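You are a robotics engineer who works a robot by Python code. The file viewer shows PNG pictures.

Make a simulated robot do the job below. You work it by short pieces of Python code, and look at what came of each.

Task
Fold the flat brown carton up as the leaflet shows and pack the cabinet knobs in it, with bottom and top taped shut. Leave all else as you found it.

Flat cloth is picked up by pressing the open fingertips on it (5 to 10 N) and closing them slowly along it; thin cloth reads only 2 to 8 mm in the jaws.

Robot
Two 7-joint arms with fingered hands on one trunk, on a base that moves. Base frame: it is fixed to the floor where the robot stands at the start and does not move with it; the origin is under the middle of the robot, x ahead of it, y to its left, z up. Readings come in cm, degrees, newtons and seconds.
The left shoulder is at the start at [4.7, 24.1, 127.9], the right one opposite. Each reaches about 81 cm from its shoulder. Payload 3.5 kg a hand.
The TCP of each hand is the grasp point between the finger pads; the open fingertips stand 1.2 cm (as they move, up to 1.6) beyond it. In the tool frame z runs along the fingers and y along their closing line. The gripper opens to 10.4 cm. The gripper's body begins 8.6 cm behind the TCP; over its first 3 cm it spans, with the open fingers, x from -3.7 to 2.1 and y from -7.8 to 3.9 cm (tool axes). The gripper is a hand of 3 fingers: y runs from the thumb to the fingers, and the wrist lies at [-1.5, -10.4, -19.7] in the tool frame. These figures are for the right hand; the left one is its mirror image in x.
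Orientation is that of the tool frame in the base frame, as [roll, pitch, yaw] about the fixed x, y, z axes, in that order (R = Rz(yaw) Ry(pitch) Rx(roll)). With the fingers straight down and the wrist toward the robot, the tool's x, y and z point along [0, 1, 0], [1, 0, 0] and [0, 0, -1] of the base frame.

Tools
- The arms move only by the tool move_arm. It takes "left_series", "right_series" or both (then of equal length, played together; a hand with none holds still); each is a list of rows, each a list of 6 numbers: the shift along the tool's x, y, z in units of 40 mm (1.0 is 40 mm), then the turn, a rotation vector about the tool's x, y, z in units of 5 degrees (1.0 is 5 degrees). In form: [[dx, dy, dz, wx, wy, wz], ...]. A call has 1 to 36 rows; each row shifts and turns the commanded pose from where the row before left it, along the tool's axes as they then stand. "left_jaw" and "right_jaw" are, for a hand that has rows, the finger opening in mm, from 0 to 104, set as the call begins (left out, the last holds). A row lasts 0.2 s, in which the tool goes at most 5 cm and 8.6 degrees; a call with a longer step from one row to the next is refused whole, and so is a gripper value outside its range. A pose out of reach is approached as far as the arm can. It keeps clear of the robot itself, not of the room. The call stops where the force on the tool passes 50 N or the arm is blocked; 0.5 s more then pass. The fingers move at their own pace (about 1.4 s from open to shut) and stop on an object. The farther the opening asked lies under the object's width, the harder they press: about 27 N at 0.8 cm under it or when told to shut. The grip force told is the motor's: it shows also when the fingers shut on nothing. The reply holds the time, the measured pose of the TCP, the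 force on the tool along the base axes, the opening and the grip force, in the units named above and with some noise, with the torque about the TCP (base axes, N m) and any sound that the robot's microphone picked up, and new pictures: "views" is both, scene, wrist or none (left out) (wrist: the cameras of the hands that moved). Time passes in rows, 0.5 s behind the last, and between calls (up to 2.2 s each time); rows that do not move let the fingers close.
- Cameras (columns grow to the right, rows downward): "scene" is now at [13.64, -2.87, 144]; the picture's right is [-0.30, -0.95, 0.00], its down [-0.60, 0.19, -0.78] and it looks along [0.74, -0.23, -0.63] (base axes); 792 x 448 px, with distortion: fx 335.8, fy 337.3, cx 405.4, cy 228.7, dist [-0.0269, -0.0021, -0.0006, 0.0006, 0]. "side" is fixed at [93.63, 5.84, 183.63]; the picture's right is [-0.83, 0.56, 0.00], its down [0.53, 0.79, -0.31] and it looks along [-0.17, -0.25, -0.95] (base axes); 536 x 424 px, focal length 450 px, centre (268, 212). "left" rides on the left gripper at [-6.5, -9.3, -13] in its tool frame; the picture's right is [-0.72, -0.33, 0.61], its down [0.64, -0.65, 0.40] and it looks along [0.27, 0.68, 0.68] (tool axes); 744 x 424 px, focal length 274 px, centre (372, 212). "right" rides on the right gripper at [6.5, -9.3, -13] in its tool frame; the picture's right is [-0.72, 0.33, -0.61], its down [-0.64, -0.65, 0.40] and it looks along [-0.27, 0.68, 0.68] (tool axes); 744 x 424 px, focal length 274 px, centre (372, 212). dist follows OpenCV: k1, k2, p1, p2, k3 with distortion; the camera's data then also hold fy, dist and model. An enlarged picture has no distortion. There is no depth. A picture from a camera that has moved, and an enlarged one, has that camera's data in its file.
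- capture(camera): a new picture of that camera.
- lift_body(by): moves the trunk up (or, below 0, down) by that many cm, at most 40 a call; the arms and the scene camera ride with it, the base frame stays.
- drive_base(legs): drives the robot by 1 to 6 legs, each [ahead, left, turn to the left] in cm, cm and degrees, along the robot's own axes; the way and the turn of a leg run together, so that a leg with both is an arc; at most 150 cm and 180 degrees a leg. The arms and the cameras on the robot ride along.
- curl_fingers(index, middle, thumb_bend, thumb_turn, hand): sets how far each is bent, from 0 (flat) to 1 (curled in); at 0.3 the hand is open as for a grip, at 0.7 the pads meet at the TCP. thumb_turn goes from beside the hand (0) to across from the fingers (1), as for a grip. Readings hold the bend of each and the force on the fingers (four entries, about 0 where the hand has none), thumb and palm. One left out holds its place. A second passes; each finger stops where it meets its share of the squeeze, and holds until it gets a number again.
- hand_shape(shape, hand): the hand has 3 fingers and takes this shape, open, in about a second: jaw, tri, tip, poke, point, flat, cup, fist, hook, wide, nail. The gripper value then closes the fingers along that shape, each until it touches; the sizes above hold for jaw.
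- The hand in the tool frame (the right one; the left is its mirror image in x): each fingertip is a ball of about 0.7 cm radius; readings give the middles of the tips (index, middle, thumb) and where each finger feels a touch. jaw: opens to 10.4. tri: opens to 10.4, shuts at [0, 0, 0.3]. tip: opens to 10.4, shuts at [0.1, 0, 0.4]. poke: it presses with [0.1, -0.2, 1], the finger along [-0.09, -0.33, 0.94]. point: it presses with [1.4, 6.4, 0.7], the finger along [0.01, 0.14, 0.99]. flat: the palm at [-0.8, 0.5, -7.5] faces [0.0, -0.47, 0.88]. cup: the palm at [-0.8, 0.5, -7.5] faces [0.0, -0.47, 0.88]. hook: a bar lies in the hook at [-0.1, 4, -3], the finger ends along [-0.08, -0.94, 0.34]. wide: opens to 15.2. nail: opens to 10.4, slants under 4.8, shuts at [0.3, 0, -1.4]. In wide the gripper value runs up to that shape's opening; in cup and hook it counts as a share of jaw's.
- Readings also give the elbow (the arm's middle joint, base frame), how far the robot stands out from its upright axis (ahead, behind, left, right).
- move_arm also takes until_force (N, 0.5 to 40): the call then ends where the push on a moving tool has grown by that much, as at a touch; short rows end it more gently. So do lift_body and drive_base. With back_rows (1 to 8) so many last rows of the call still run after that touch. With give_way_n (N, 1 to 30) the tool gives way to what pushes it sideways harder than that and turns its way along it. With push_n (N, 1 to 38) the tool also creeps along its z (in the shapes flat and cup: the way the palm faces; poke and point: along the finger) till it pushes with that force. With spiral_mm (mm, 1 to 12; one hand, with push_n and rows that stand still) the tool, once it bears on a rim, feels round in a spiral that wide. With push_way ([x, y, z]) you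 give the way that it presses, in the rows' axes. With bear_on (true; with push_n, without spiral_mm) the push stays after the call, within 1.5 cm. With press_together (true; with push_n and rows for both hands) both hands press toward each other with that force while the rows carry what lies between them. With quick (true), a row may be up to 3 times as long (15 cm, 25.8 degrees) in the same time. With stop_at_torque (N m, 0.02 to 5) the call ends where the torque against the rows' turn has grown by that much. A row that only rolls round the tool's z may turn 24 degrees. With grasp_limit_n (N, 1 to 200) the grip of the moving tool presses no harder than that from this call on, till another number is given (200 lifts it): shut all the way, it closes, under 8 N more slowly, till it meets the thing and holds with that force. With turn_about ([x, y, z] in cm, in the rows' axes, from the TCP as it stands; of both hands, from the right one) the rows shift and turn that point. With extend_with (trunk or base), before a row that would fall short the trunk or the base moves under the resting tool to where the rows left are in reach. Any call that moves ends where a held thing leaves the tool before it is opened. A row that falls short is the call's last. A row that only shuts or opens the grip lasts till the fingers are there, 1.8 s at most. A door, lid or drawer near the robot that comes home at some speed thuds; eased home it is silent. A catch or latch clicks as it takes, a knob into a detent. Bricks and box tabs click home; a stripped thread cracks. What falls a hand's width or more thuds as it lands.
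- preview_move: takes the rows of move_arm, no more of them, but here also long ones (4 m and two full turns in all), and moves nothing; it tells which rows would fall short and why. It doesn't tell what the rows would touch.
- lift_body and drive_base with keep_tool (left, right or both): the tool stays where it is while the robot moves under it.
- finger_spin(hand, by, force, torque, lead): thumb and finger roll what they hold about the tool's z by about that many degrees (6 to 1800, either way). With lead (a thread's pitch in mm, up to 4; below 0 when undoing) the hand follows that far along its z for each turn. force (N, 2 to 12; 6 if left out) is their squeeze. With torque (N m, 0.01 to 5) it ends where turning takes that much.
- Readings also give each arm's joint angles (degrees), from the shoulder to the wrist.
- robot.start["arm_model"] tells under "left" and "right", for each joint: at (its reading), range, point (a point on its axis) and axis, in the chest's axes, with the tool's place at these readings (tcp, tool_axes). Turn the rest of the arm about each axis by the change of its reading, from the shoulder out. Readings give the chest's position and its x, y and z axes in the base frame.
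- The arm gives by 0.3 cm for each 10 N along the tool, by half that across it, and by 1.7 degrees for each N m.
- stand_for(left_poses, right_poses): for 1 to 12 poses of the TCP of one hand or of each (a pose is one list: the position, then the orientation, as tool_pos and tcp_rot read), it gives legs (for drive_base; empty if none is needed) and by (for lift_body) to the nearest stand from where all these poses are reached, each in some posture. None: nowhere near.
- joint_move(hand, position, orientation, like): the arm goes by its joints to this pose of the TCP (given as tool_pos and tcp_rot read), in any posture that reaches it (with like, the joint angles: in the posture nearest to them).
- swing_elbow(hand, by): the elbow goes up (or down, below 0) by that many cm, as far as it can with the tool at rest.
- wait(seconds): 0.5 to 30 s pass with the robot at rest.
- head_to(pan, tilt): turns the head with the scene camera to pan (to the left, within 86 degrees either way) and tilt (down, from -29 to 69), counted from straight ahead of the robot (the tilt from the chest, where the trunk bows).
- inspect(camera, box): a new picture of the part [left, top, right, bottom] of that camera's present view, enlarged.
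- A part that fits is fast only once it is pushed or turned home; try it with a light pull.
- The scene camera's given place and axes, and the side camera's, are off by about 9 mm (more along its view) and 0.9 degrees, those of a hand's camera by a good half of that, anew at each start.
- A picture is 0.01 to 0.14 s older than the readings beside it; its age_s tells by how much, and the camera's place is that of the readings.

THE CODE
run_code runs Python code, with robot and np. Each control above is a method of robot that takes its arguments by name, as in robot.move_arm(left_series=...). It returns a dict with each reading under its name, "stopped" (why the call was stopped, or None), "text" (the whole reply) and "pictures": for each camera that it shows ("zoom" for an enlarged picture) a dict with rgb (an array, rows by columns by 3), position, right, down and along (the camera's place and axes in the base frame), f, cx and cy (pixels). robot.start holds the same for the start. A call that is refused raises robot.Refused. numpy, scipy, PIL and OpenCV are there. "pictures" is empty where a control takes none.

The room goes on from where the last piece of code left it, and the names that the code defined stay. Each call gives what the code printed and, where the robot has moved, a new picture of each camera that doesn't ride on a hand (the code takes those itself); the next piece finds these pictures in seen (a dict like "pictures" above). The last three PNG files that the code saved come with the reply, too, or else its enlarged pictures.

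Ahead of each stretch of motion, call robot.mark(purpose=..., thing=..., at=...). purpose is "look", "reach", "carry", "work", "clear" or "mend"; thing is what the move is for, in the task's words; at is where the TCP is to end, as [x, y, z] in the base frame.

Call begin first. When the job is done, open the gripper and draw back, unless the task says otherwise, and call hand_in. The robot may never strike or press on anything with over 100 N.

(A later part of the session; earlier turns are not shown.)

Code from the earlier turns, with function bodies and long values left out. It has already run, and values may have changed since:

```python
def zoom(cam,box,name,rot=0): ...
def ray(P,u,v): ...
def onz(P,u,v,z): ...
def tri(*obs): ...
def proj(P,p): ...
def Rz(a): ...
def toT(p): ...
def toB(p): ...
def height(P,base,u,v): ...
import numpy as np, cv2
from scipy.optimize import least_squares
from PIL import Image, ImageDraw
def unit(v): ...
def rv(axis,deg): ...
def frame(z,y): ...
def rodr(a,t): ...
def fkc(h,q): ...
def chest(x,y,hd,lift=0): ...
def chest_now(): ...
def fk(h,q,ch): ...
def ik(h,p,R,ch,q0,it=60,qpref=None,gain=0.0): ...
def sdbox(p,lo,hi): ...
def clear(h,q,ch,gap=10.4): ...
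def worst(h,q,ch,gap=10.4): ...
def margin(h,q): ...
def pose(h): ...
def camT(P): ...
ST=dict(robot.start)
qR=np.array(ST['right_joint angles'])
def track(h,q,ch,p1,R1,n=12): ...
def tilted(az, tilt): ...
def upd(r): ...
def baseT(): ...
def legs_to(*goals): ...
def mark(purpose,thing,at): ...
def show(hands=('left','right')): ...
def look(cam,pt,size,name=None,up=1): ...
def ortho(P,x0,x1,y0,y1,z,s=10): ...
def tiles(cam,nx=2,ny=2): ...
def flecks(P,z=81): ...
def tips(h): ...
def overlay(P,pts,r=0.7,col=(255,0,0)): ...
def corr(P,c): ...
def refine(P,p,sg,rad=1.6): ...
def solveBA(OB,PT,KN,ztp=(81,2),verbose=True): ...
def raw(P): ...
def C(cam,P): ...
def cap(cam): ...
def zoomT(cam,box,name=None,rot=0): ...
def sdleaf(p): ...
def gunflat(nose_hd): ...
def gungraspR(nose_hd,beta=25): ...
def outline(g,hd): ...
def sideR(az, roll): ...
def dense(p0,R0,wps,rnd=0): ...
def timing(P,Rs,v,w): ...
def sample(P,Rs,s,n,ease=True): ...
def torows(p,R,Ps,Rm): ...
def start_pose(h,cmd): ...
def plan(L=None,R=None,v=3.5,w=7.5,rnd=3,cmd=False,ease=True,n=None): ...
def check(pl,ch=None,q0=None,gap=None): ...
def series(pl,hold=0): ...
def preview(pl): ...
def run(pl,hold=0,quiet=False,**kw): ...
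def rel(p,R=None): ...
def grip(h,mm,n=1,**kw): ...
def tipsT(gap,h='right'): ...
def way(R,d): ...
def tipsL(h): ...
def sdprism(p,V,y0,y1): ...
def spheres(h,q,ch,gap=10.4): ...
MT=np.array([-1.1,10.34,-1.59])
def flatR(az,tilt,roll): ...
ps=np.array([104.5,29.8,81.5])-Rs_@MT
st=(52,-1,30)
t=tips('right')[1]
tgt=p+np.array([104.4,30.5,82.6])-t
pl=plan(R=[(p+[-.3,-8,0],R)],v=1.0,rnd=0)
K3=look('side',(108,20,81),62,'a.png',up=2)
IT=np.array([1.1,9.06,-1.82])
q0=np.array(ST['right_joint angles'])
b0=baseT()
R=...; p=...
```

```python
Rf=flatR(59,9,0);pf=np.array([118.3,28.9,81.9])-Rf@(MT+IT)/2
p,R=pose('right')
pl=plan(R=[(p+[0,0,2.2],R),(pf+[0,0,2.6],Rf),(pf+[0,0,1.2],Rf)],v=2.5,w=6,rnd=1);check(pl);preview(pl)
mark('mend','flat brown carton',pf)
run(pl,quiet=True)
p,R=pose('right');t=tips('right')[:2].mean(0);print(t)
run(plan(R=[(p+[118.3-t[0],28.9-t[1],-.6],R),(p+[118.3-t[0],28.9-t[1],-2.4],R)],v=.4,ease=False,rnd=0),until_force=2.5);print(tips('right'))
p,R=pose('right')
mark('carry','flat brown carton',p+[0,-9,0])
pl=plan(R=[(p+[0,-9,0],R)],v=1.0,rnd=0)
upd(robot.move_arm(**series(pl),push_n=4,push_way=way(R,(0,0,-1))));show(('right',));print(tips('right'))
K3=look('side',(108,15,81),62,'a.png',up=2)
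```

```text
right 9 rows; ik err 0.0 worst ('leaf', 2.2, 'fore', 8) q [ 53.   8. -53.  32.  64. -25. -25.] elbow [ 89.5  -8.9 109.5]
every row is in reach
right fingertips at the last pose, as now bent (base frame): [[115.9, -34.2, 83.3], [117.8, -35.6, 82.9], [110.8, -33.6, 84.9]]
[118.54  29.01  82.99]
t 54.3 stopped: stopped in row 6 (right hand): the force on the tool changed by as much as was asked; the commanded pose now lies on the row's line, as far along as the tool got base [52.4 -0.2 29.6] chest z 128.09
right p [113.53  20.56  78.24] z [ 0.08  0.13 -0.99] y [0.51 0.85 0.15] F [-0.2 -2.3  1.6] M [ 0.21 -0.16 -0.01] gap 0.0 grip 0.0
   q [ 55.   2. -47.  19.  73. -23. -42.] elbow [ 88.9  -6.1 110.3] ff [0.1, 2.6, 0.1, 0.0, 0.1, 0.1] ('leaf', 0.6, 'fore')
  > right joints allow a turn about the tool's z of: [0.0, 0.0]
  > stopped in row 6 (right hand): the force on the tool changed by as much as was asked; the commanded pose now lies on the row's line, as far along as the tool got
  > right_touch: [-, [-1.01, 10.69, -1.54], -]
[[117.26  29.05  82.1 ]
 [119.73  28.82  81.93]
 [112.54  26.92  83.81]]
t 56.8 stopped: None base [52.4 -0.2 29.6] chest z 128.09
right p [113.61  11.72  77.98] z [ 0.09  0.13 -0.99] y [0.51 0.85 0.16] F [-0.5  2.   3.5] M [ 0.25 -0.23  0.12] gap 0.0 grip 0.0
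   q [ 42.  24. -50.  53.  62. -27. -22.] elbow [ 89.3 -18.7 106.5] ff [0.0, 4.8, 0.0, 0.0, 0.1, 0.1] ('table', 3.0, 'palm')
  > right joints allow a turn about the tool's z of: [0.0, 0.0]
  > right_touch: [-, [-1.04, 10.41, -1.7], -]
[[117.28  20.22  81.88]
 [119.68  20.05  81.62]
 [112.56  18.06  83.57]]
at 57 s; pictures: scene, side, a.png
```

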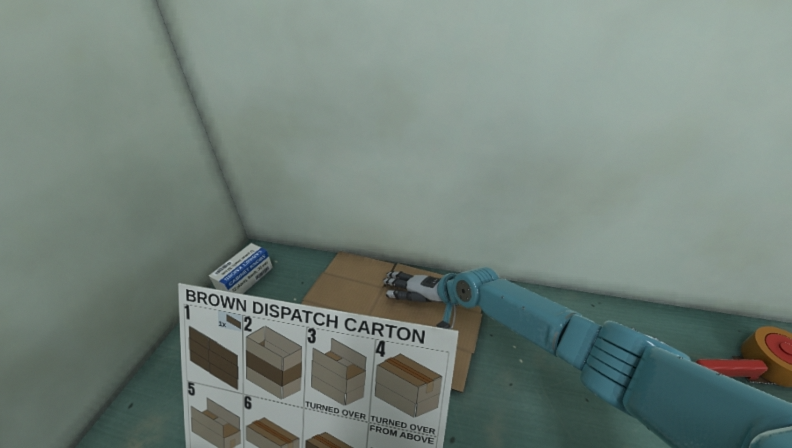

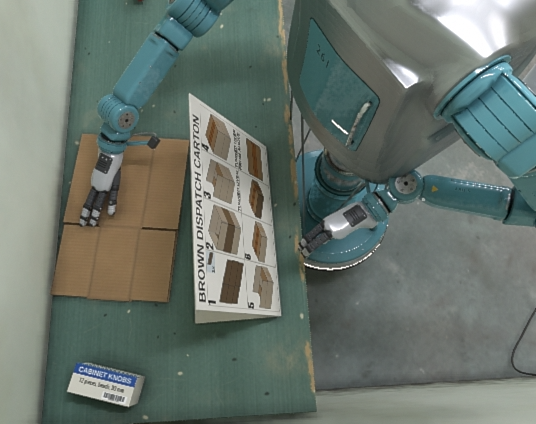

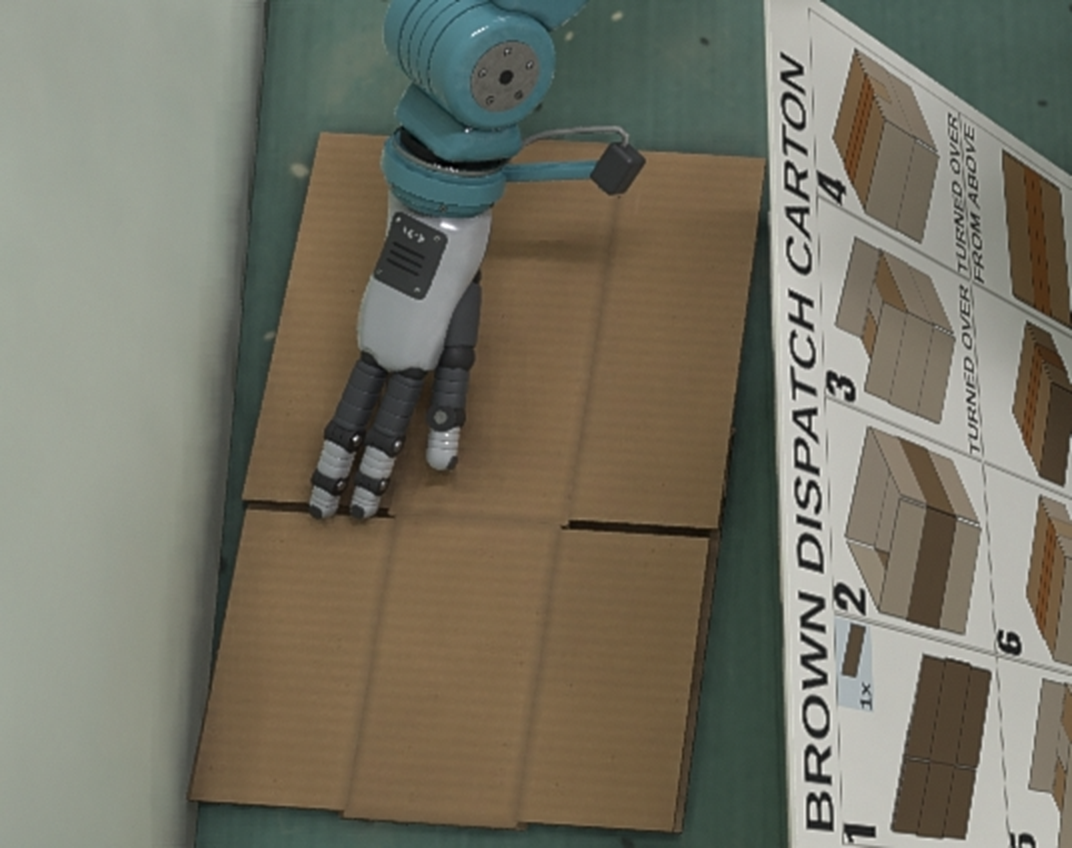

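```python
p,R=pose('right')
mark('carry','flat brown carton',p+[.3,-40,0])
pl=plan(R=[(p+[.4,-3,0],R),(p+[.3,-40,0],R)],v=1.6,rnd=0);check(pl)
upd(robot.move_arm(**series(pl),push_n=3.5,push_way=way(R,(0,0,-1))));show(('right',));print(tips('right'))
K3=look('side',(105,-18,81),66,'a.png',up=2)
```

```text
right 27 rows; ik err 0.01 worst ('table', 2.9, 'palm', 0) q [ 13.  54. -17.  44. 121. -50. -94.] elbow [ 84.4 -37.  110.1]
t 62.7 stopped: None base [52.4 -0.2 29.6] chest z 128.09
right p [113.57 -28.64  77.94] z [ 0.08  0.13 -0.99] y [0.51 0.85 0.15] F [-0.2  1.2  2.4] M [ 0.15 -0.14  0.11] gap 0.0 grip 0.1
   q [ 12.  53. -13.  45. 118. -51. -92.] elbow [ 84.1 -37.1 109.9] ff [0.0, 2.3, 0.0, 0.0, 0.0, 0.1] ('table', 3.0, 'palm')
  > right joints allow a turn about the tool's z of: [30.0, -10.0]
  > right_touch: [-, [-1.03, 10.74, -1.53], -]
[[117.27 -20.13  81.8 ]
 [119.77 -20.33  81.65]
 [112.55 -22.29  83.52]]
at 63 s; pictures: scene, side, a.png
```

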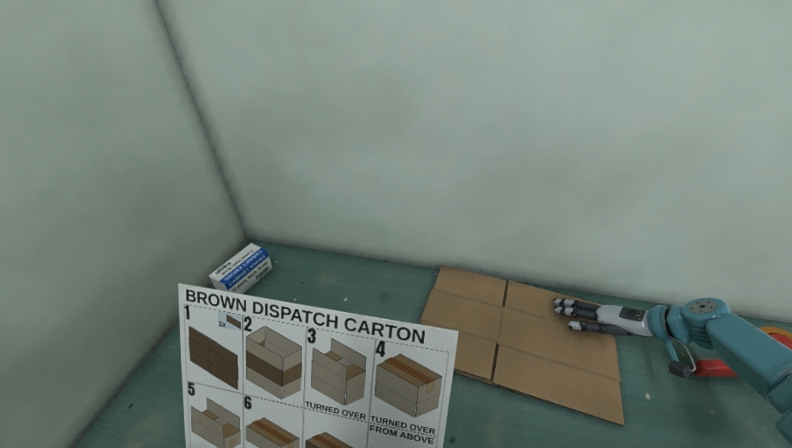

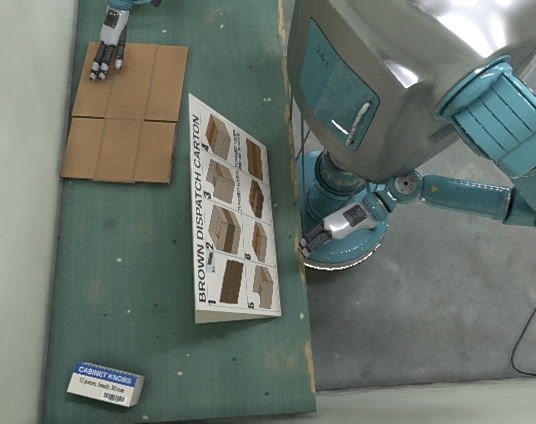

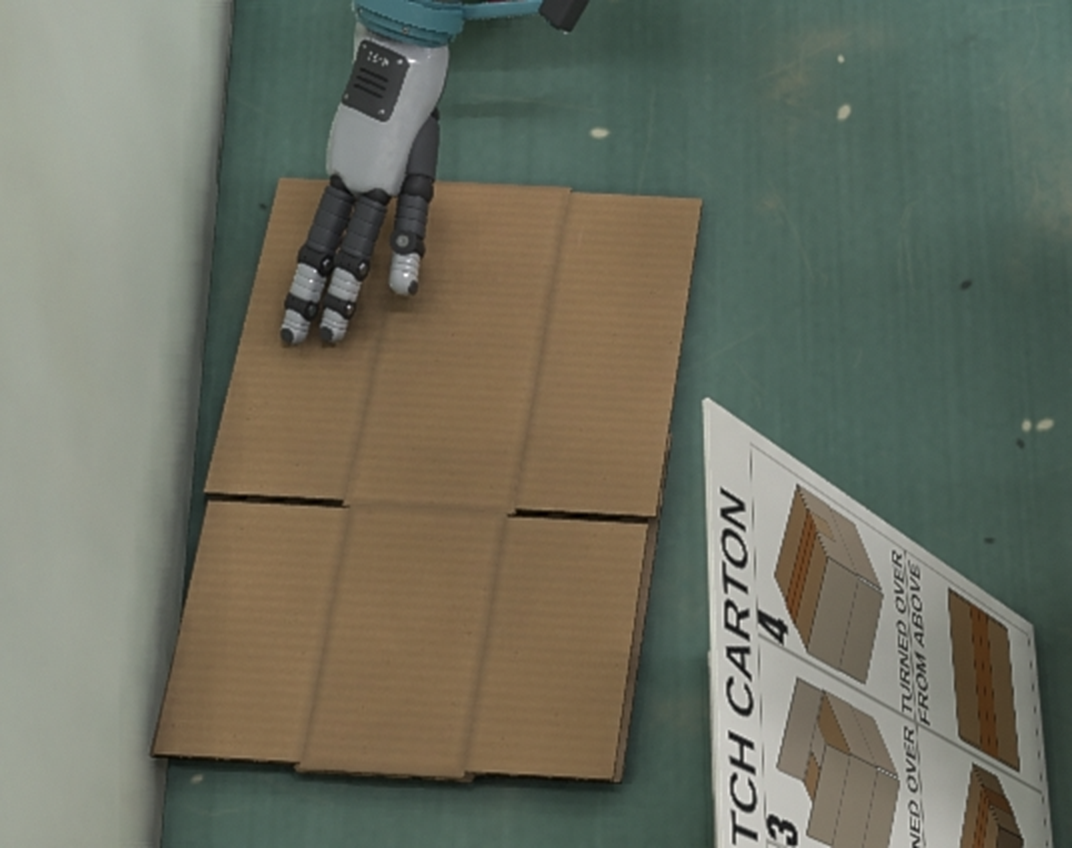

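```python
for n,uv in dict(fl=(152,754),nl=(612,778),fr=(279,179),nr=(701,199),wl1=(298,770),wl2=(466,777)).items(): print(n,onz(K3,*uv,81.2))
def levelflat(tilt,line_hd):
    # flat right hand, both tips level, tip line (index->middle) along line_hd
    best=None
    f=lambda x:(lambda v:[v[2],np.radians((np.degrees(np.arctan2(v[1],v[0]))-line_hd+180)%360-180)*2.5])(flatR(x[0],tilt,x[1])@(MT-IT))
    x=least_squares(f,[line_hd+60,0]).x;return flatR(x[0],tilt,x[1]),x
Rf,x=levelflat(-15,-6);print(x)
pf=np.array([112.3,10.6,81.05])-Rf@(MT+IT)/2
p,R=pose('right')
pl=plan(R=[(p+[0,1,3.5],R),(pf+[0,-2,4.5],Rf),(pf+[0,0,3],Rf),(pf,Rf)],v=3.5,w=7,rnd=1.5);check(pl)
```

```text
fl [126.33   6.95  81.2 ]
nl [99.99 10.01 81.2 ]
fr [121.58 -32.39  81.2 ]
nr [ 94.74 -29.26  81.2 ]
wl1 [117.92   8.44  81.2 ]
wl2 [108.31   9.45  81.2 ]
[ 56.58 -14.12]
right 12 rows; ik err 0.01 worst ('leaf', 4.2, 'wrist', 10) q [ 36.  34. -51.  89.  27. -69.  13.] elbow [ 88.7 -24.5 106.7]
at 63 s; pictures: none, as the robot has not moved
```

```python
pf=np.array([113.0,10.8,81.1])-Rf@(MT+IT)/2
pl=plan(R=[(p+[0,1,3.5],R),(pf+[0,-2,4.5],Rf),(pf+[0,0,2],Rf)],v=3.5,w=7,rnd=1.5)
mark('reach','flat brown carton',pf)
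run(pl,quiet=True)
mark('carry','flat brown carton',pf+[-.3,-12.3,0])
run(plan(R=[(pf,Rf),(pf+[-.3,-12.3,0],Rf)],v=1.3,rnd=.5),until_force=12);print(tips('right'))
K3=look('side',(105,-22,81),66,'a.png',up=2)
```

```text
t 72.2 stopped: None base [52.4 -0.2 29.6] chest z 128.12
right p [107.14  -9.61  82.  ] z [ 0.06 -0.34 -0.94] y [ 0.59  0.77 -0.24] F [-0.6  0.7  1.2] M [ 0.23 -0.23  0.08] gap 0.0 grip 0.0
   q [ 23.  53. -42.  99.  34. -59.  10.] elbow [ 86.2 -34.8 109.9] ff [0.0, 2.8, 0.1, 0.0, 0.1, 0.1] ('table', 6.1, 'palm')
  > right joints allow a turn about the tool's z of: [180.0, -120.0]
  > right_touch: [-, [-0.97, 10.69, -1.35], -]
[[111.72  -0.67  81.68]
 [114.18  -1.33  81.5 ]
 [106.88  -1.37  84.12]]
at 72 s; pictures: scene, side, a.png
```

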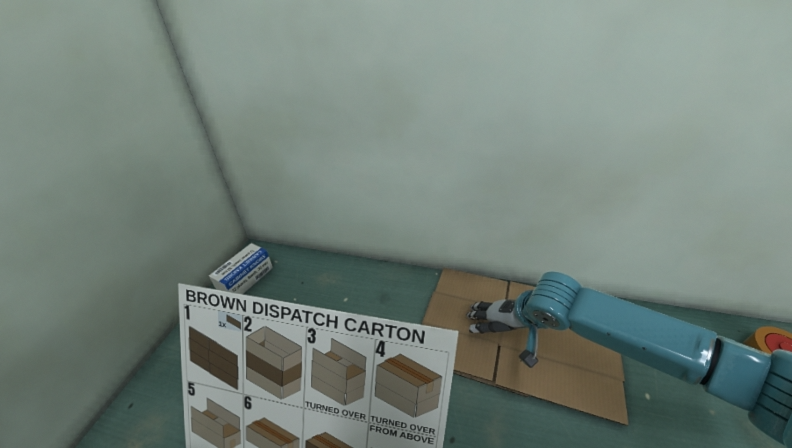

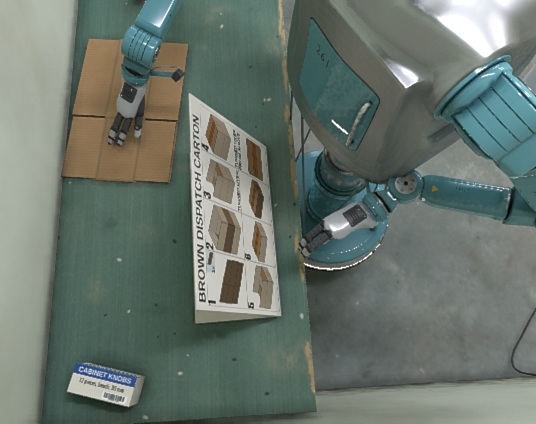

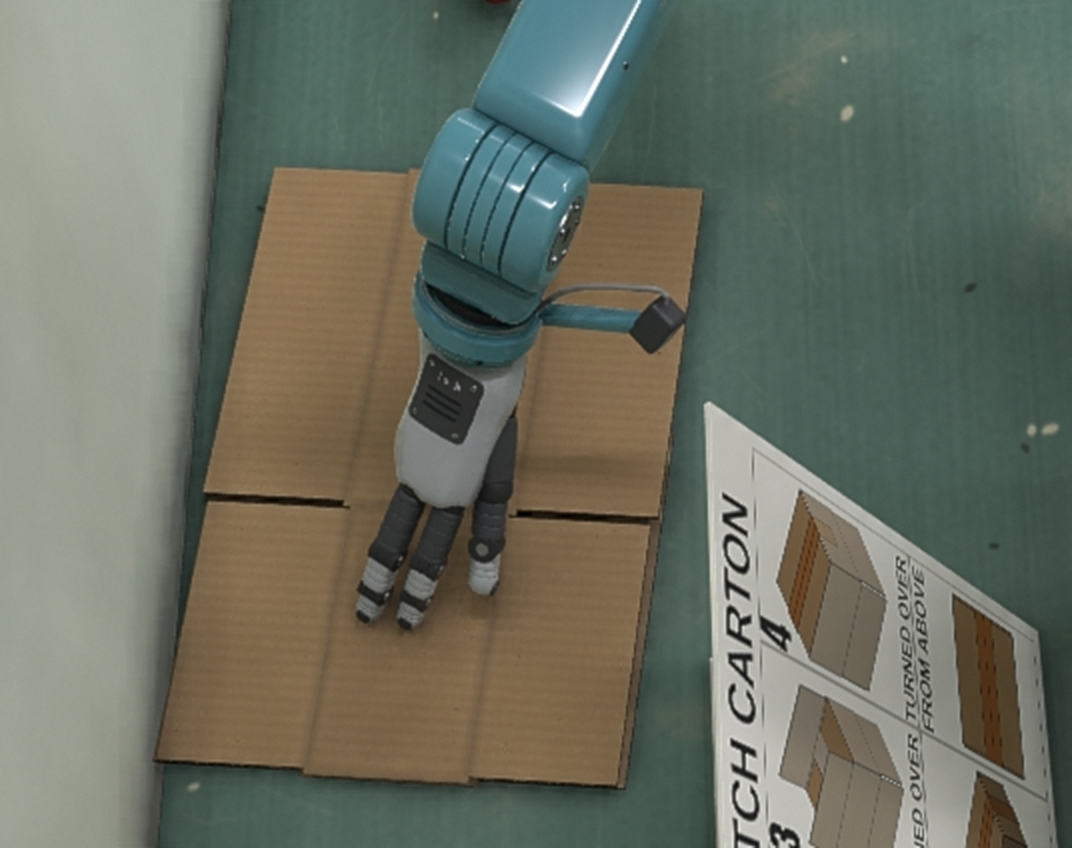

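```python
p,R=pose('right')
Rf,x=levelflat(-25,-6);print(x)
pf=np.array([113.0,10.6,81.1])-Rf@(MT+IT)/2
pl=plan(R=[(p+[0,1,2.2],R),(pf+[0,0,2.5],Rf),(pf+[0,0,.8],Rf)],v=3.0,w=7,rnd=1);check(pl)
mark('mend','flat brown carton',pf)
run(pl,quiet=True)
p,R=pose('right');run(plan(R=[(p-[0,0,2.0],R)],v=.4,ease=False),until_force=2.5);print(tips('right'))
p,R=pose('right')
mark('carry','flat brown carton',p+[-.3,-12,0])
pl=plan(R=[(p+[-.1,-5,0],R)],v=1.0,rnd=0)
upd(robot.move_arm(**series(pl),push_n=3,push_way=way(R,(0,0,-1))));show(('right',));print(tips('right'))
K3=look('side',(105,-18,81),66,'a.png',up=2)
```

```text
[ 59.42 -18.81]
right 7 rows; ik err 0.0 worst ('leaf', 4.3, 'fore', 6) q [ 43.  28. -52.  83.  26. -82.   9.] elbow [ 90.  -20.5 107.5]
t 75.7 stopped: stopped in row 5 (right hand): the force on the tool changed by as much as was asked; the commanded pose now lies on the row's line, as far along as the tool got base [52.4 -0.2 29.6] chest z 128.12
right p [107.61   2.91  82.89] z [ 0.03 -0.52 -0.86] y [ 0.58  0.71 -0.41] F [-0.5  1.1  0.8] M [ 0.07 -0.08 -0.02] gap 9.62 grip 0.0
   q [ 43.  27. -52.  80.  25. -80.   8.] elbow [ 89.7 -19.8 107.1] ff [0.0, 1.0, 0.0, 0.1, 0.0, 0.0] ('leaf', 4.2, 'fore')
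  > right joints allow a turn about the tool's z of: [100.0, -60.0]
  > stopped in row 5 (right hand): the force on the tool changed by as much as was asked; the commanded pose now lies on the row's line, as far along as the tool got
  > right_touch: [-, [-0.99, 10.92, -1.47], -]
[[112.14  11.58  80.83]
 [114.54  10.93  80.68]
 [107.39  11.4   83.35]]
t 77.4 stopped: None base [52.4 -0.2 29.6] chest z 128.12
right p [107.4   -2.06  82.78] z [ 0.04 -0.51 -0.86] y [ 0.57  0.71 -0.4 ] F [0.2 1.4 2.3] M [ 0.24 -0.17  0.07] gap 0.0 grip 0.0
   q [ 38.  35. -50.  88.  27. -78.   8.] elbow [ 89.2 -24.8 107. ] ff [0.2, 2.9, 0.1, 0.0, 0.0, 0.1] ('leaf', 5.6, 'wrist')
  > right joints allow a turn about the tool's z of: [110.0, -80.0]
  > right_touch: [-, [-0.91, 10.66, -1.64], -]
[[111.93   6.63  80.7 ]
 [114.23   6.21  80.57]
 [107.14   6.44  83.29]]
at 77 s; pictures: scene, side, a.png
```

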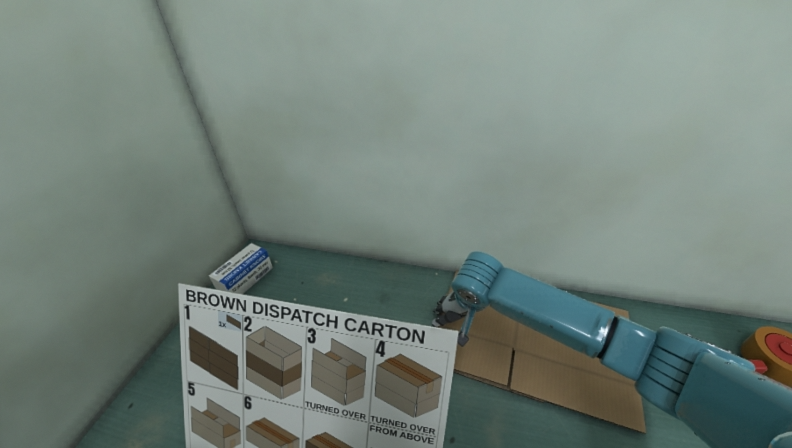

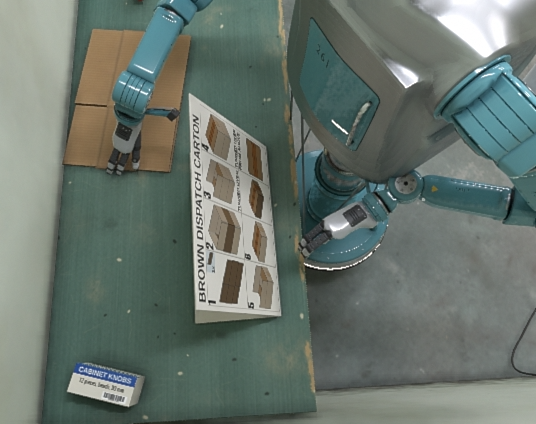

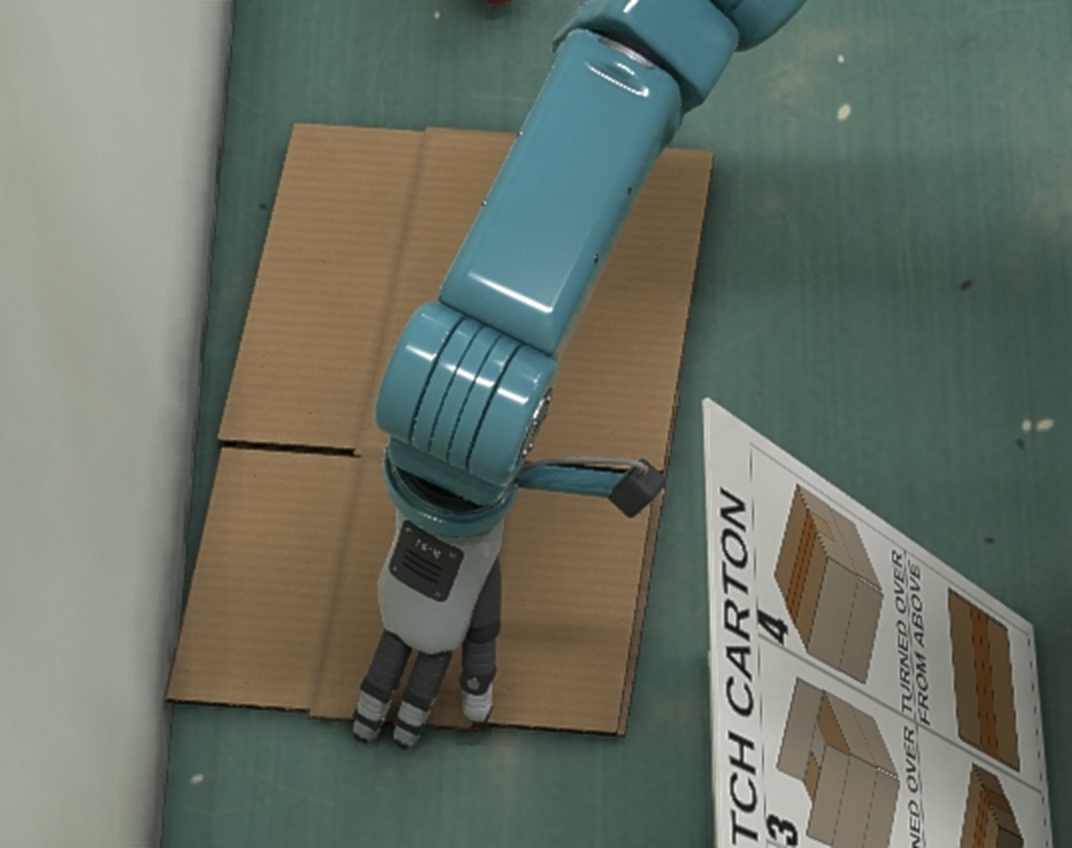

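```python
ZT=80.05
p,R=pose('right')
pl=plan(R=[(p+[-1.2,-7.8,0],R)],v=1.2,rnd=0)
upd(robot.move_arm(**series(pl),push_n=3,push_way=way(R,(0,0,-1))));show(('right',));print(tips('right'))
K3=look('side',(105,-18,81),66,'a.png',up=2)
```

```text
t 79.5 stopped: None base [52.4 -0.2 29.6] chest z 128.12
right p [106.23  -9.68  82.8 ] z [ 0.03 -0.51 -0.86] y [ 0.57  0.71 -0.4 ] F [-0.1  1.8  2. ] M [ 0.2  -0.18  0.07] gap 0.0 grip 0.0
   q [ 29.  48. -46.  99.  30. -75.   8.] elbow [ 87.8 -32.  108.8] ff [0.0, 3.1, 0.0, 0.0, 0.0, 0.1] ('table', 6.2, 'palm')
  > right joints allow a turn about the tool's z of: [150.0, -100.0]
  > right_touch: [-, [-0.78, 10.9, -1.54], -]
[[110.72  -0.99  80.68]
 [113.08  -1.82  80.61]
 [105.99  -1.19  83.3 ]]
at 80 s; pictures: scene, side, a.png
```

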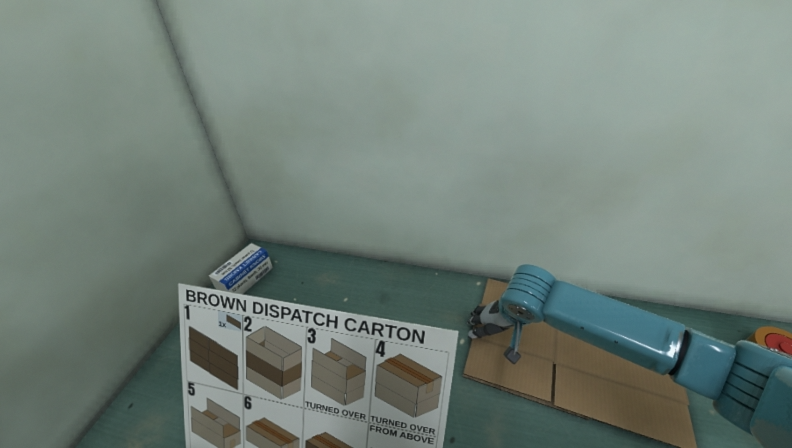

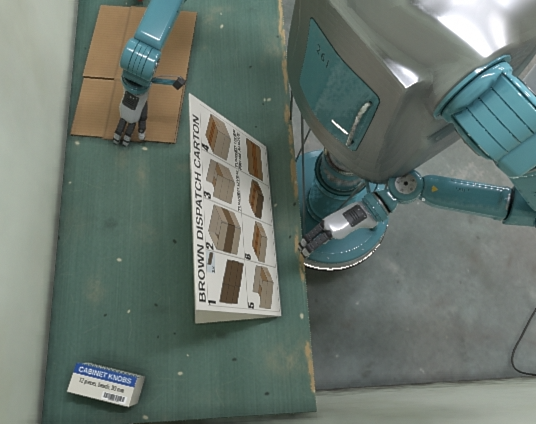

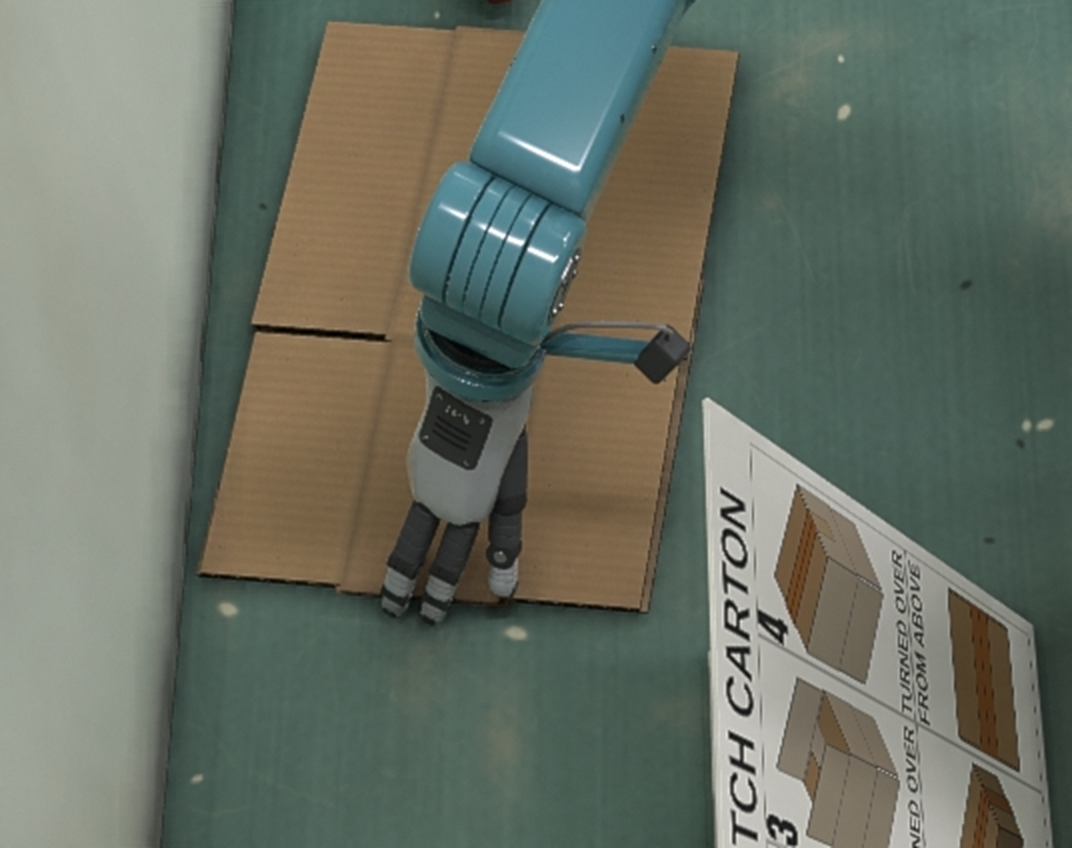

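```python
cs={n:onz(K3,*uv,81.0) for n,uv in dict(fl=(200,573),nl=(641,609),fr=(328,23),nr=(738,53)).items()};print(cs)
cen=np.mean(list(cs.values()),0);e=unit(cs['fl']-cs['fr']);print(cen,np.degrees(np.arctan2(e[1],e[0])))
Rf,x=levelflat(-25,-92);print(x)
pe=cs['fr']+e*((-18.7-cs['fr'][1])/e[1]);print(pe)
pf=np.array([pe[0]+1.6,pe[1],80.9])-Rf@(MT+IT)/2
p,R=pose('right')
pl=plan(R=[(p+[0,.8,3],R),(pf+[0,0,4],Rf),(pf+[0,0,1.0],Rf)],v=3.0,w=8,rnd=1);q=check(pl);preview(pl)
for d in (10,20,27):
    q2,e_=track('right',q['right'],chest_now(),pf+[-d,-d*.23,0],Rf);print(q2.round(),e_,worst('right',q2,chest_now()),fk('right',q2,chest_now())[2][3])
```

```text
{'fl': array([124.56,  -4.64,  81.  ]), 'nl': array([98.43, -0.7 , 81.  ]), 'fr': array([119.23, -44.76,  81.  ]), 'nr': array([ 92.3 , -40.71,  81.  ])}
[108.63 -22.7   81.  ] 82.43266997508395
[-26.58 -18.81]
[122.69 -18.7   81.  ]
right 14 rows; ik err 0.0 worst ('wallB', 1.8, 'palm', 12) q [ 51.  29. -32.  45.  22. -92.  55.] elbow [ 92.9 -19.8 111.1]
every row is in reach
right fingertips at the last pose, as now bent (base frame): [[98.7, -78.8, 82.2], [97.0, -80.6, 82.0], [100.7, -74.4, 84.6]]
[  27.   39.  -27.   84.   26. -104.   68.] 2.638663297327107e-05 ('table', 6.6, 'palm') [ 86.86 -28.93 106.68]
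[   7.   46.  -21.  109.   29. -109.   80.] 7.846034950993916e-05 ('table', 6.6, 'palm') [ 81.25 -35.25 106.25]
[  -7.   49.  -19.  123.   27. -109.   88.] 0.00022874117428464167 ('table', 6.6, 'palm') [ 77.46 -38.81 107.18]
at 80 s; pictures: scene, side
```

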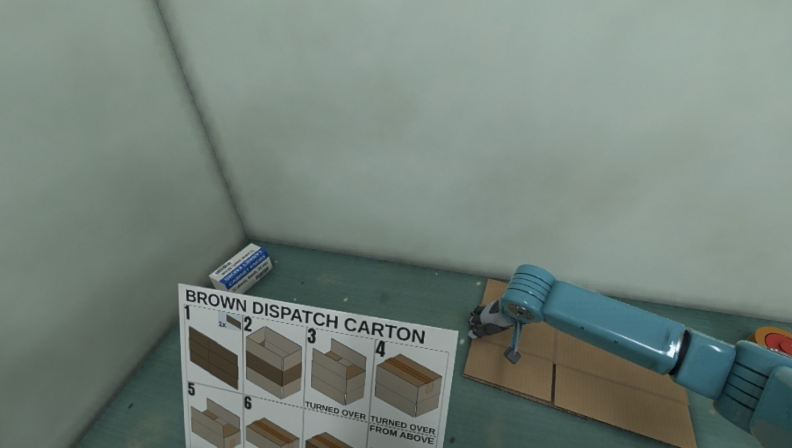

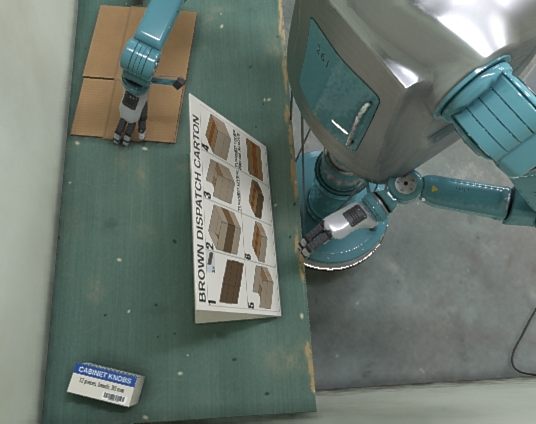

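```python
mark('reach','flat brown carton',pf)
run(pl,quiet=True)
p,R=pose('right');t=tips('right')[:2].mean(0);print(t)
d=np.array([pe[0]+1.65-t[0],pe[1]-t[1],0])
run(plan(R=[(p+d-[0,0,.3],R),(p+d-[0,0,2.4],R)],v=.4,ease=False,rnd=0),until_force=2.5);print(tips('right'))
if tips('right')[1][2]<81.0:
    p,R=pose('right')
    mark('carry','flat brown carton',p+[-27,-6,0])
    pl=plan(R=[(p+[-13,-2.8,0],R)],v=1.3,rnd=0)
    upd(robot.move_arm(**series(pl),push_n=3,push_way=way(R,(0,0,-1))));show(('right',));print(tips('right'))
```

```text
[124.87 -18.93  82.01]
t 84.7 stopped: stopped in row 7 (right hand): the force on the tool changed by as much as was asked; the commanded pose now lies on the row's line, as far along as the tool got base [52.4 -0.2 29.6] chest z 128.12
right p [115.6  -13.54  82.77] z [-0.51 -0.08 -0.86] y [ 0.75 -0.53 -0.39] F [-0.6 -0.4  0.5] M [-0.1  -0.07  0.01] gap 0.0 grip 0.1
   q [ 50.  27. -31.  44.  20. -91.  55.] elbow [ 92.5 -19.2 110.4] ff [0.3, 0.7, 0.0, 0.0, 0.0, 0.0] ('wallB', 2.3, 'palm')
  > right joints allow a turn about the tool's z of: [10.0, -70.0]
  > stopped in row 7 (right hand): the force on the tool changed by as much as was asked; the commanded pose now lies on the row's line, as far along as the tool got
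  > right_touch: [-, [-0.91, 10.74, -1.46], -]
[[124.64 -17.54  80.62]
 [124.07 -20.01  80.64]
 [124.06 -12.75  83.27]]
t 87.6 stopped: None base [52.4 -0.2 29.6] chest z 128.12
right p [102.66 -16.29  82.59] z [-0.5  -0.08 -0.86] y [ 0.75 -0.53 -0.39] F [1.1 1.7 2.9] M [-0.14 -0.27  0.16] gap 9.61 grip 0.1
   q [  20.   39.  -23.   92.   24. -107.   71.] elbow [ 84.5 -30.3 105.2] ff [0.3, 3.1, 0.1, 0.1, 0.1, 0.0] ('table', 6.0, 'palm')
  > right joints allow a turn about the tool's z of: [80.0, -140.0]
  > right_touch: [-, [-1.08, 10.63, -1.7], -]
[[111.67 -20.17  80.56]
 [111.26 -22.8   80.53]
 [111.12 -15.5   83.15]]
at 88 s; pictures: scene, side
```

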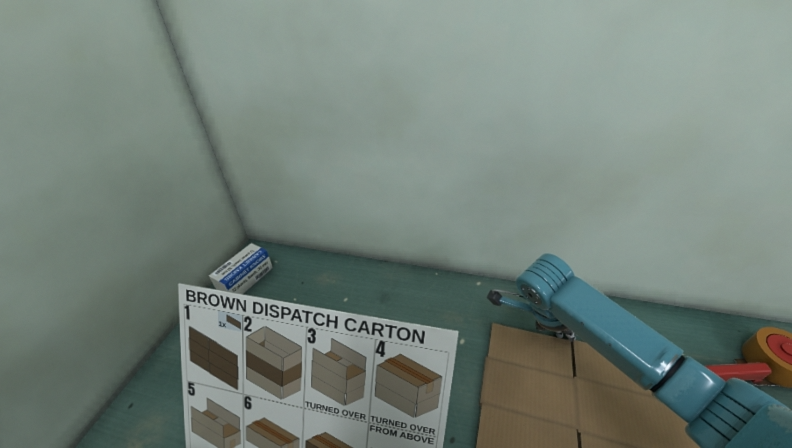

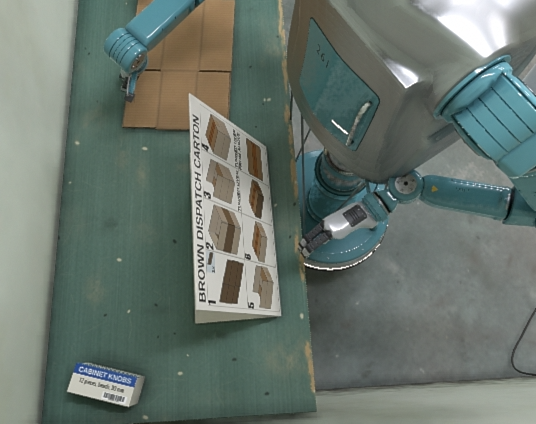

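```python
Sd=cap('side');print(onz(Sd,122.5,127,81),onz(Sd,160,70,81),onz(Sd,231,71,81))
p,R=pose('right')
pl=plan(R=[(p+[-14.5,-2.2,0],R)],v=1.3,rnd=0);check(pl)
upd(robot.move_arm(**series(pl),push_n=3,push_way=way(R,(0,0,-1))));show(('right',));print(tips('right'))
```

```text
[111.53  -5.94  81.  ] [102.27 -22.41  81.  ] [ 83.43 -20.97  81.  ]
right 13 rows; ik err 0.01 worst ('table', 5.9, 'palm', 0) q [  -6.   43.  -20.  123.   22. -112.   87.] elbow [ 76.2 -37.1 105.2]
t 90.7 stopped: None base [52.4 -0.2 29.6] chest z 128.12
right p [ 88.12 -18.52  82.64] z [-0.5  -0.09 -0.86] y [ 0.75 -0.53 -0.39] F [1.1 0.9 1.5] M [-0.13 -0.23  0.12] gap 9.61 grip 0.1
   q [  -7.   42.  -19.  123.   21. -112.   86.] elbow [ 75.9 -37.1 105.1] ff [0.3, 3.0, 0.0, 0.0, 0.1, 0.0] ('table', 6.0, 'palm')
  > right joints allow a turn about the tool's z of: [70.0, -260.0]
  > right_touch: [-, [-0.9, 10.88, -1.64], -]
[[ 97.13 -22.4   80.62]
 [ 96.71 -24.84  80.57]
 [ 96.58 -17.72  83.2 ]]
at 91 s; pictures: scene, side
```

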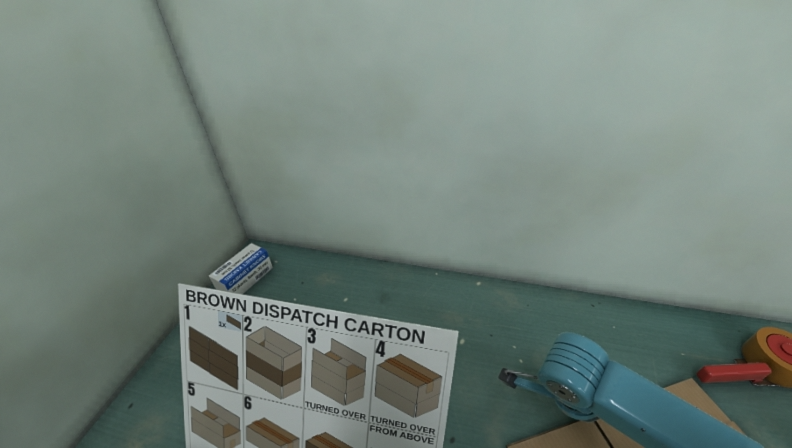

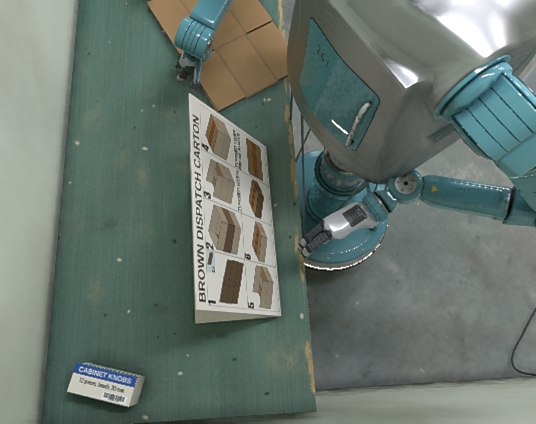

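```python
K3=look('side',(85,-28,81),52,'a.png',up=2)
Sn=look('scene',(98,-42,81),50,'b.png')
Image.fromarray(np.vstack([cap('right')['rgb'],cap('left')['rgb']])).save('c.png')
```

```text
at 91 s; pictures: a.png, b.png, c.png
```

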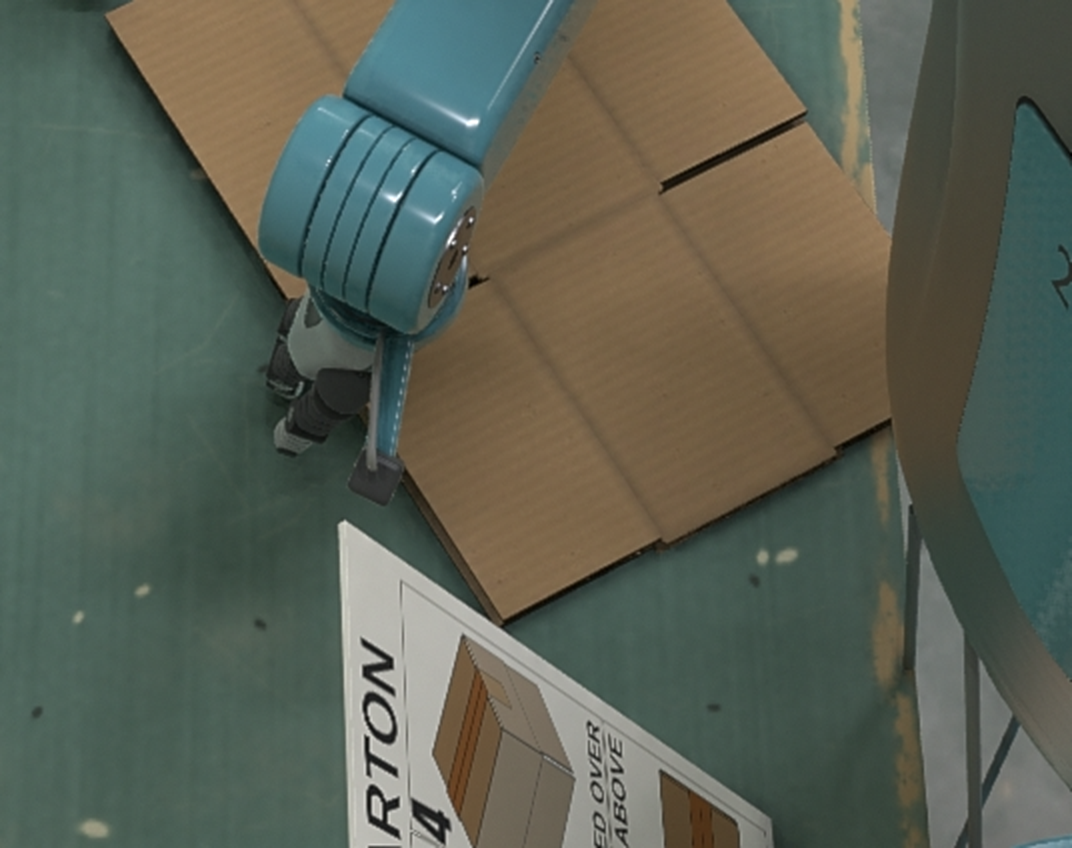

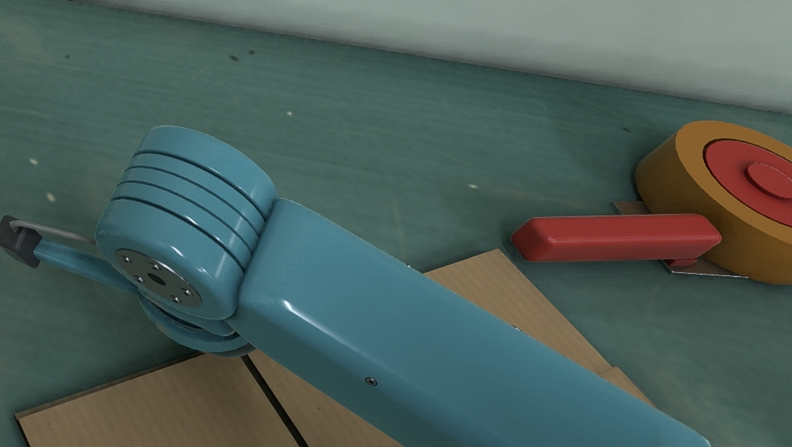

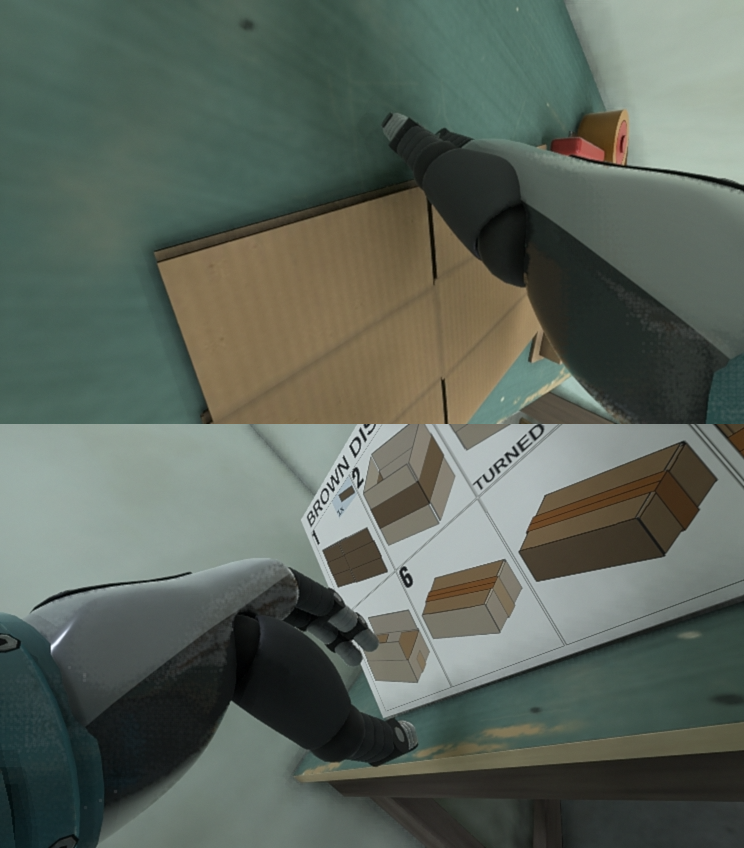

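```python
w1,w2=onz(K3,663,544,80.7),onz(K3,837,455,80.7);fl=onz(K3,507,620,80.7);fr=onz(K3,105,17,81.2)
print(w1,w2,fl,fr,onz(Sn,499,249,81.2),onz(Sn,612,367,81.2))
u=unit((fl-fr)*[1,1,0]);EL=(w1+w2)/2;ER=EL-40.9*u;print('u',u,np.degrees(np.arctan2(u[1],u[0])),EL,ER)
nfar=np.array([u[1],-u[0],0]);azc=np.degrees(np.arctan2(nfar[1],nfar[0]));print(azc)
qL=np.array(ST['left_joint angles']);qRn=np.array(ST['right_joint angles'])
ST['right_shape']='jaw'
for st in [(44,-26,0,0),(45,-24,10,0),(46,-28,15,0),(44,-32,20,0),(46,-22,0,0)]:
    ch=chest(*st);print(st)
    for ro in (0,-15):
        q,e=track('right',qR,ch,ER-1.3*u+[0,0,.6],sideR(azc,ro));print('  R',ro,q.round(),round(e,2),worst('right',q,ch,5),clear('right',q,ch)['rack'],fk('right',q,ch)[2][3])
    for ro in (0,-20):
        q,e=track('left',qL,ch,EL+1.3*u+[0,0,.6],sideR(azc,ro));print('  L',ro,q.round(),round(e,2),worst('left',q,ch,5),fk('left',q,ch)[2][3])
ST['right_shape']='flat'
```

```text
[ 79.63 -12.87  80.7 ] [ 71.19 -17.21  80.7 ] [87.02 -9.27 80.7 ] [106.28 -44.61  81.2 ] [106.31 -44.38  81.2 ] [ 98.87 -48.29  81.2 ]
u [-0.48  0.88 -0.  ] 118.58853431548202 [ 75.41 -15.04  80.7 ] [ 94.98 -50.95  80.7 ]
28.588534315482033
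(44, -26, 0, 0)
  R 0 [ 23.  29. -22.  81.  44. -54. -18.] 0.0 ('rack', -2.0, 'wrist') (-2.0, 'wrist') [ 59.78 -63.78 103.39]
  R -15 [ 21.  30. -29.  89.  22. -52.  -6.] 0.0 ('rack', 0.9, 'fore') (0.9, 'fore') [ 58.62 -63.85 102.93]
  L 0 [-14.   1. -34. 117. -41. -81.  59.] 0.0 ('table', 3.1, 'fing') [41.24 -2.78 98.66]
  L -20 [-19.  16. -33. 123. -29. -64.  78.] 0.0 ('table', 2.8, 'fing') [ 39.27   5.   100.07]
(45, -24, 10, 0)
  R 0 [  5.  39.  -8.  92.  48. -51. -15.] 0.0 ('rack', -2.0, 'wrist') (-2.0, 'wrist') [ 60.15 -64.9  104.51]
  R -15 [  3.  40. -14. 100.  23. -50.  -1.] 0.0 ('rack', 0.7, 'fore') (0.7, 'fore') [ 59.26 -65.02 104.38]
  L 0 [-12.  -5. -40. 110. -44. -79.  55.] 0.0 ('table', 3.1, 'fing') [40.07 -4.83 98.68]
  L -20 [-14.  10. -40. 117. -29. -63.  70.] 0.0 ('table', 2.8, 'fing') [37.62  2.52 98.82]
(46, -28, 15, 0)
  R 0 [ -4.  40.  -4. 101.  41. -51.  -5.] 0.0 ('rack', -2.0, 'wrist') (-2.0, 'wrist') [ 61.28 -68.54 104.47]
  R -15 [ -4.  40. -12. 107.  16. -53.   8.] 0.0 ('rack', -0.2, 'fore') (-0.2, 'fore') [ 60.94 -68.3  104.22]
  L 0 [-10.   1. -40. 113. -38. -78.  52.] 0.0 ('table', 3.1, 'fing') [39.38 -6.39 98.26]
  L -20 [-11.  16. -40. 119. -22. -62.  68.] 0.0 ('table', 2.8, 'fing') [36.91  1.26 99.04]
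(44, -32, 20, 0)
  R 0 [ -5.  38.  -3. 102.  36. -51.   2.] 0.0 ('rack', -2.0, 'wrist') (-2.0, 'wrist') [ 62.21 -70.74 104.1 ]
  R -15 [ -4.  38. -12. 107.  12. -55.  13.] 0.0 ('rack', -0.9, 'fore') (-0.9, 'fore') [ 62.23 -70.32 103.79]
  L 0 [ -3.   4. -40. 110. -29. -77.  48.] 0.0 ('table', 3.1, 'fing') [38.7  -8.23 97.76]
  L -20 [ -3.  19. -40. 115. -12. -61.  64.] 0.0 ('table', 2.8, 'fing') [35.98 -0.71 98.86]
(46, -22, 0, 0)
  R 0 [ 18.  34. -17.  84.  49. -54. -22.] 0.0 ('rack', -2.0, 'wrist') (-2.0, 'wrist') [ 59.54 -62.03 103.84]
  R -15 [ 15.  35. -24.  93.  27. -50.  -9.] 0.0 ('rack', 1.4, 'fore') (1.4, 'fore') [ 58.15 -62.34 103.58]
  L 0 [-18.  -5. -38. 114. -49. -80.  61.] 0.0 ('table', 3.1, 'fing') [41.57 -2.16 99.43]
  L -20 [-22.  10. -37. 121. -37. -64.  78.] 0.0 ('table', 2.8, 'fing') [ 39.52   5.33 100.05]
at 91 s; pictures: none, as the robot has not moved
```

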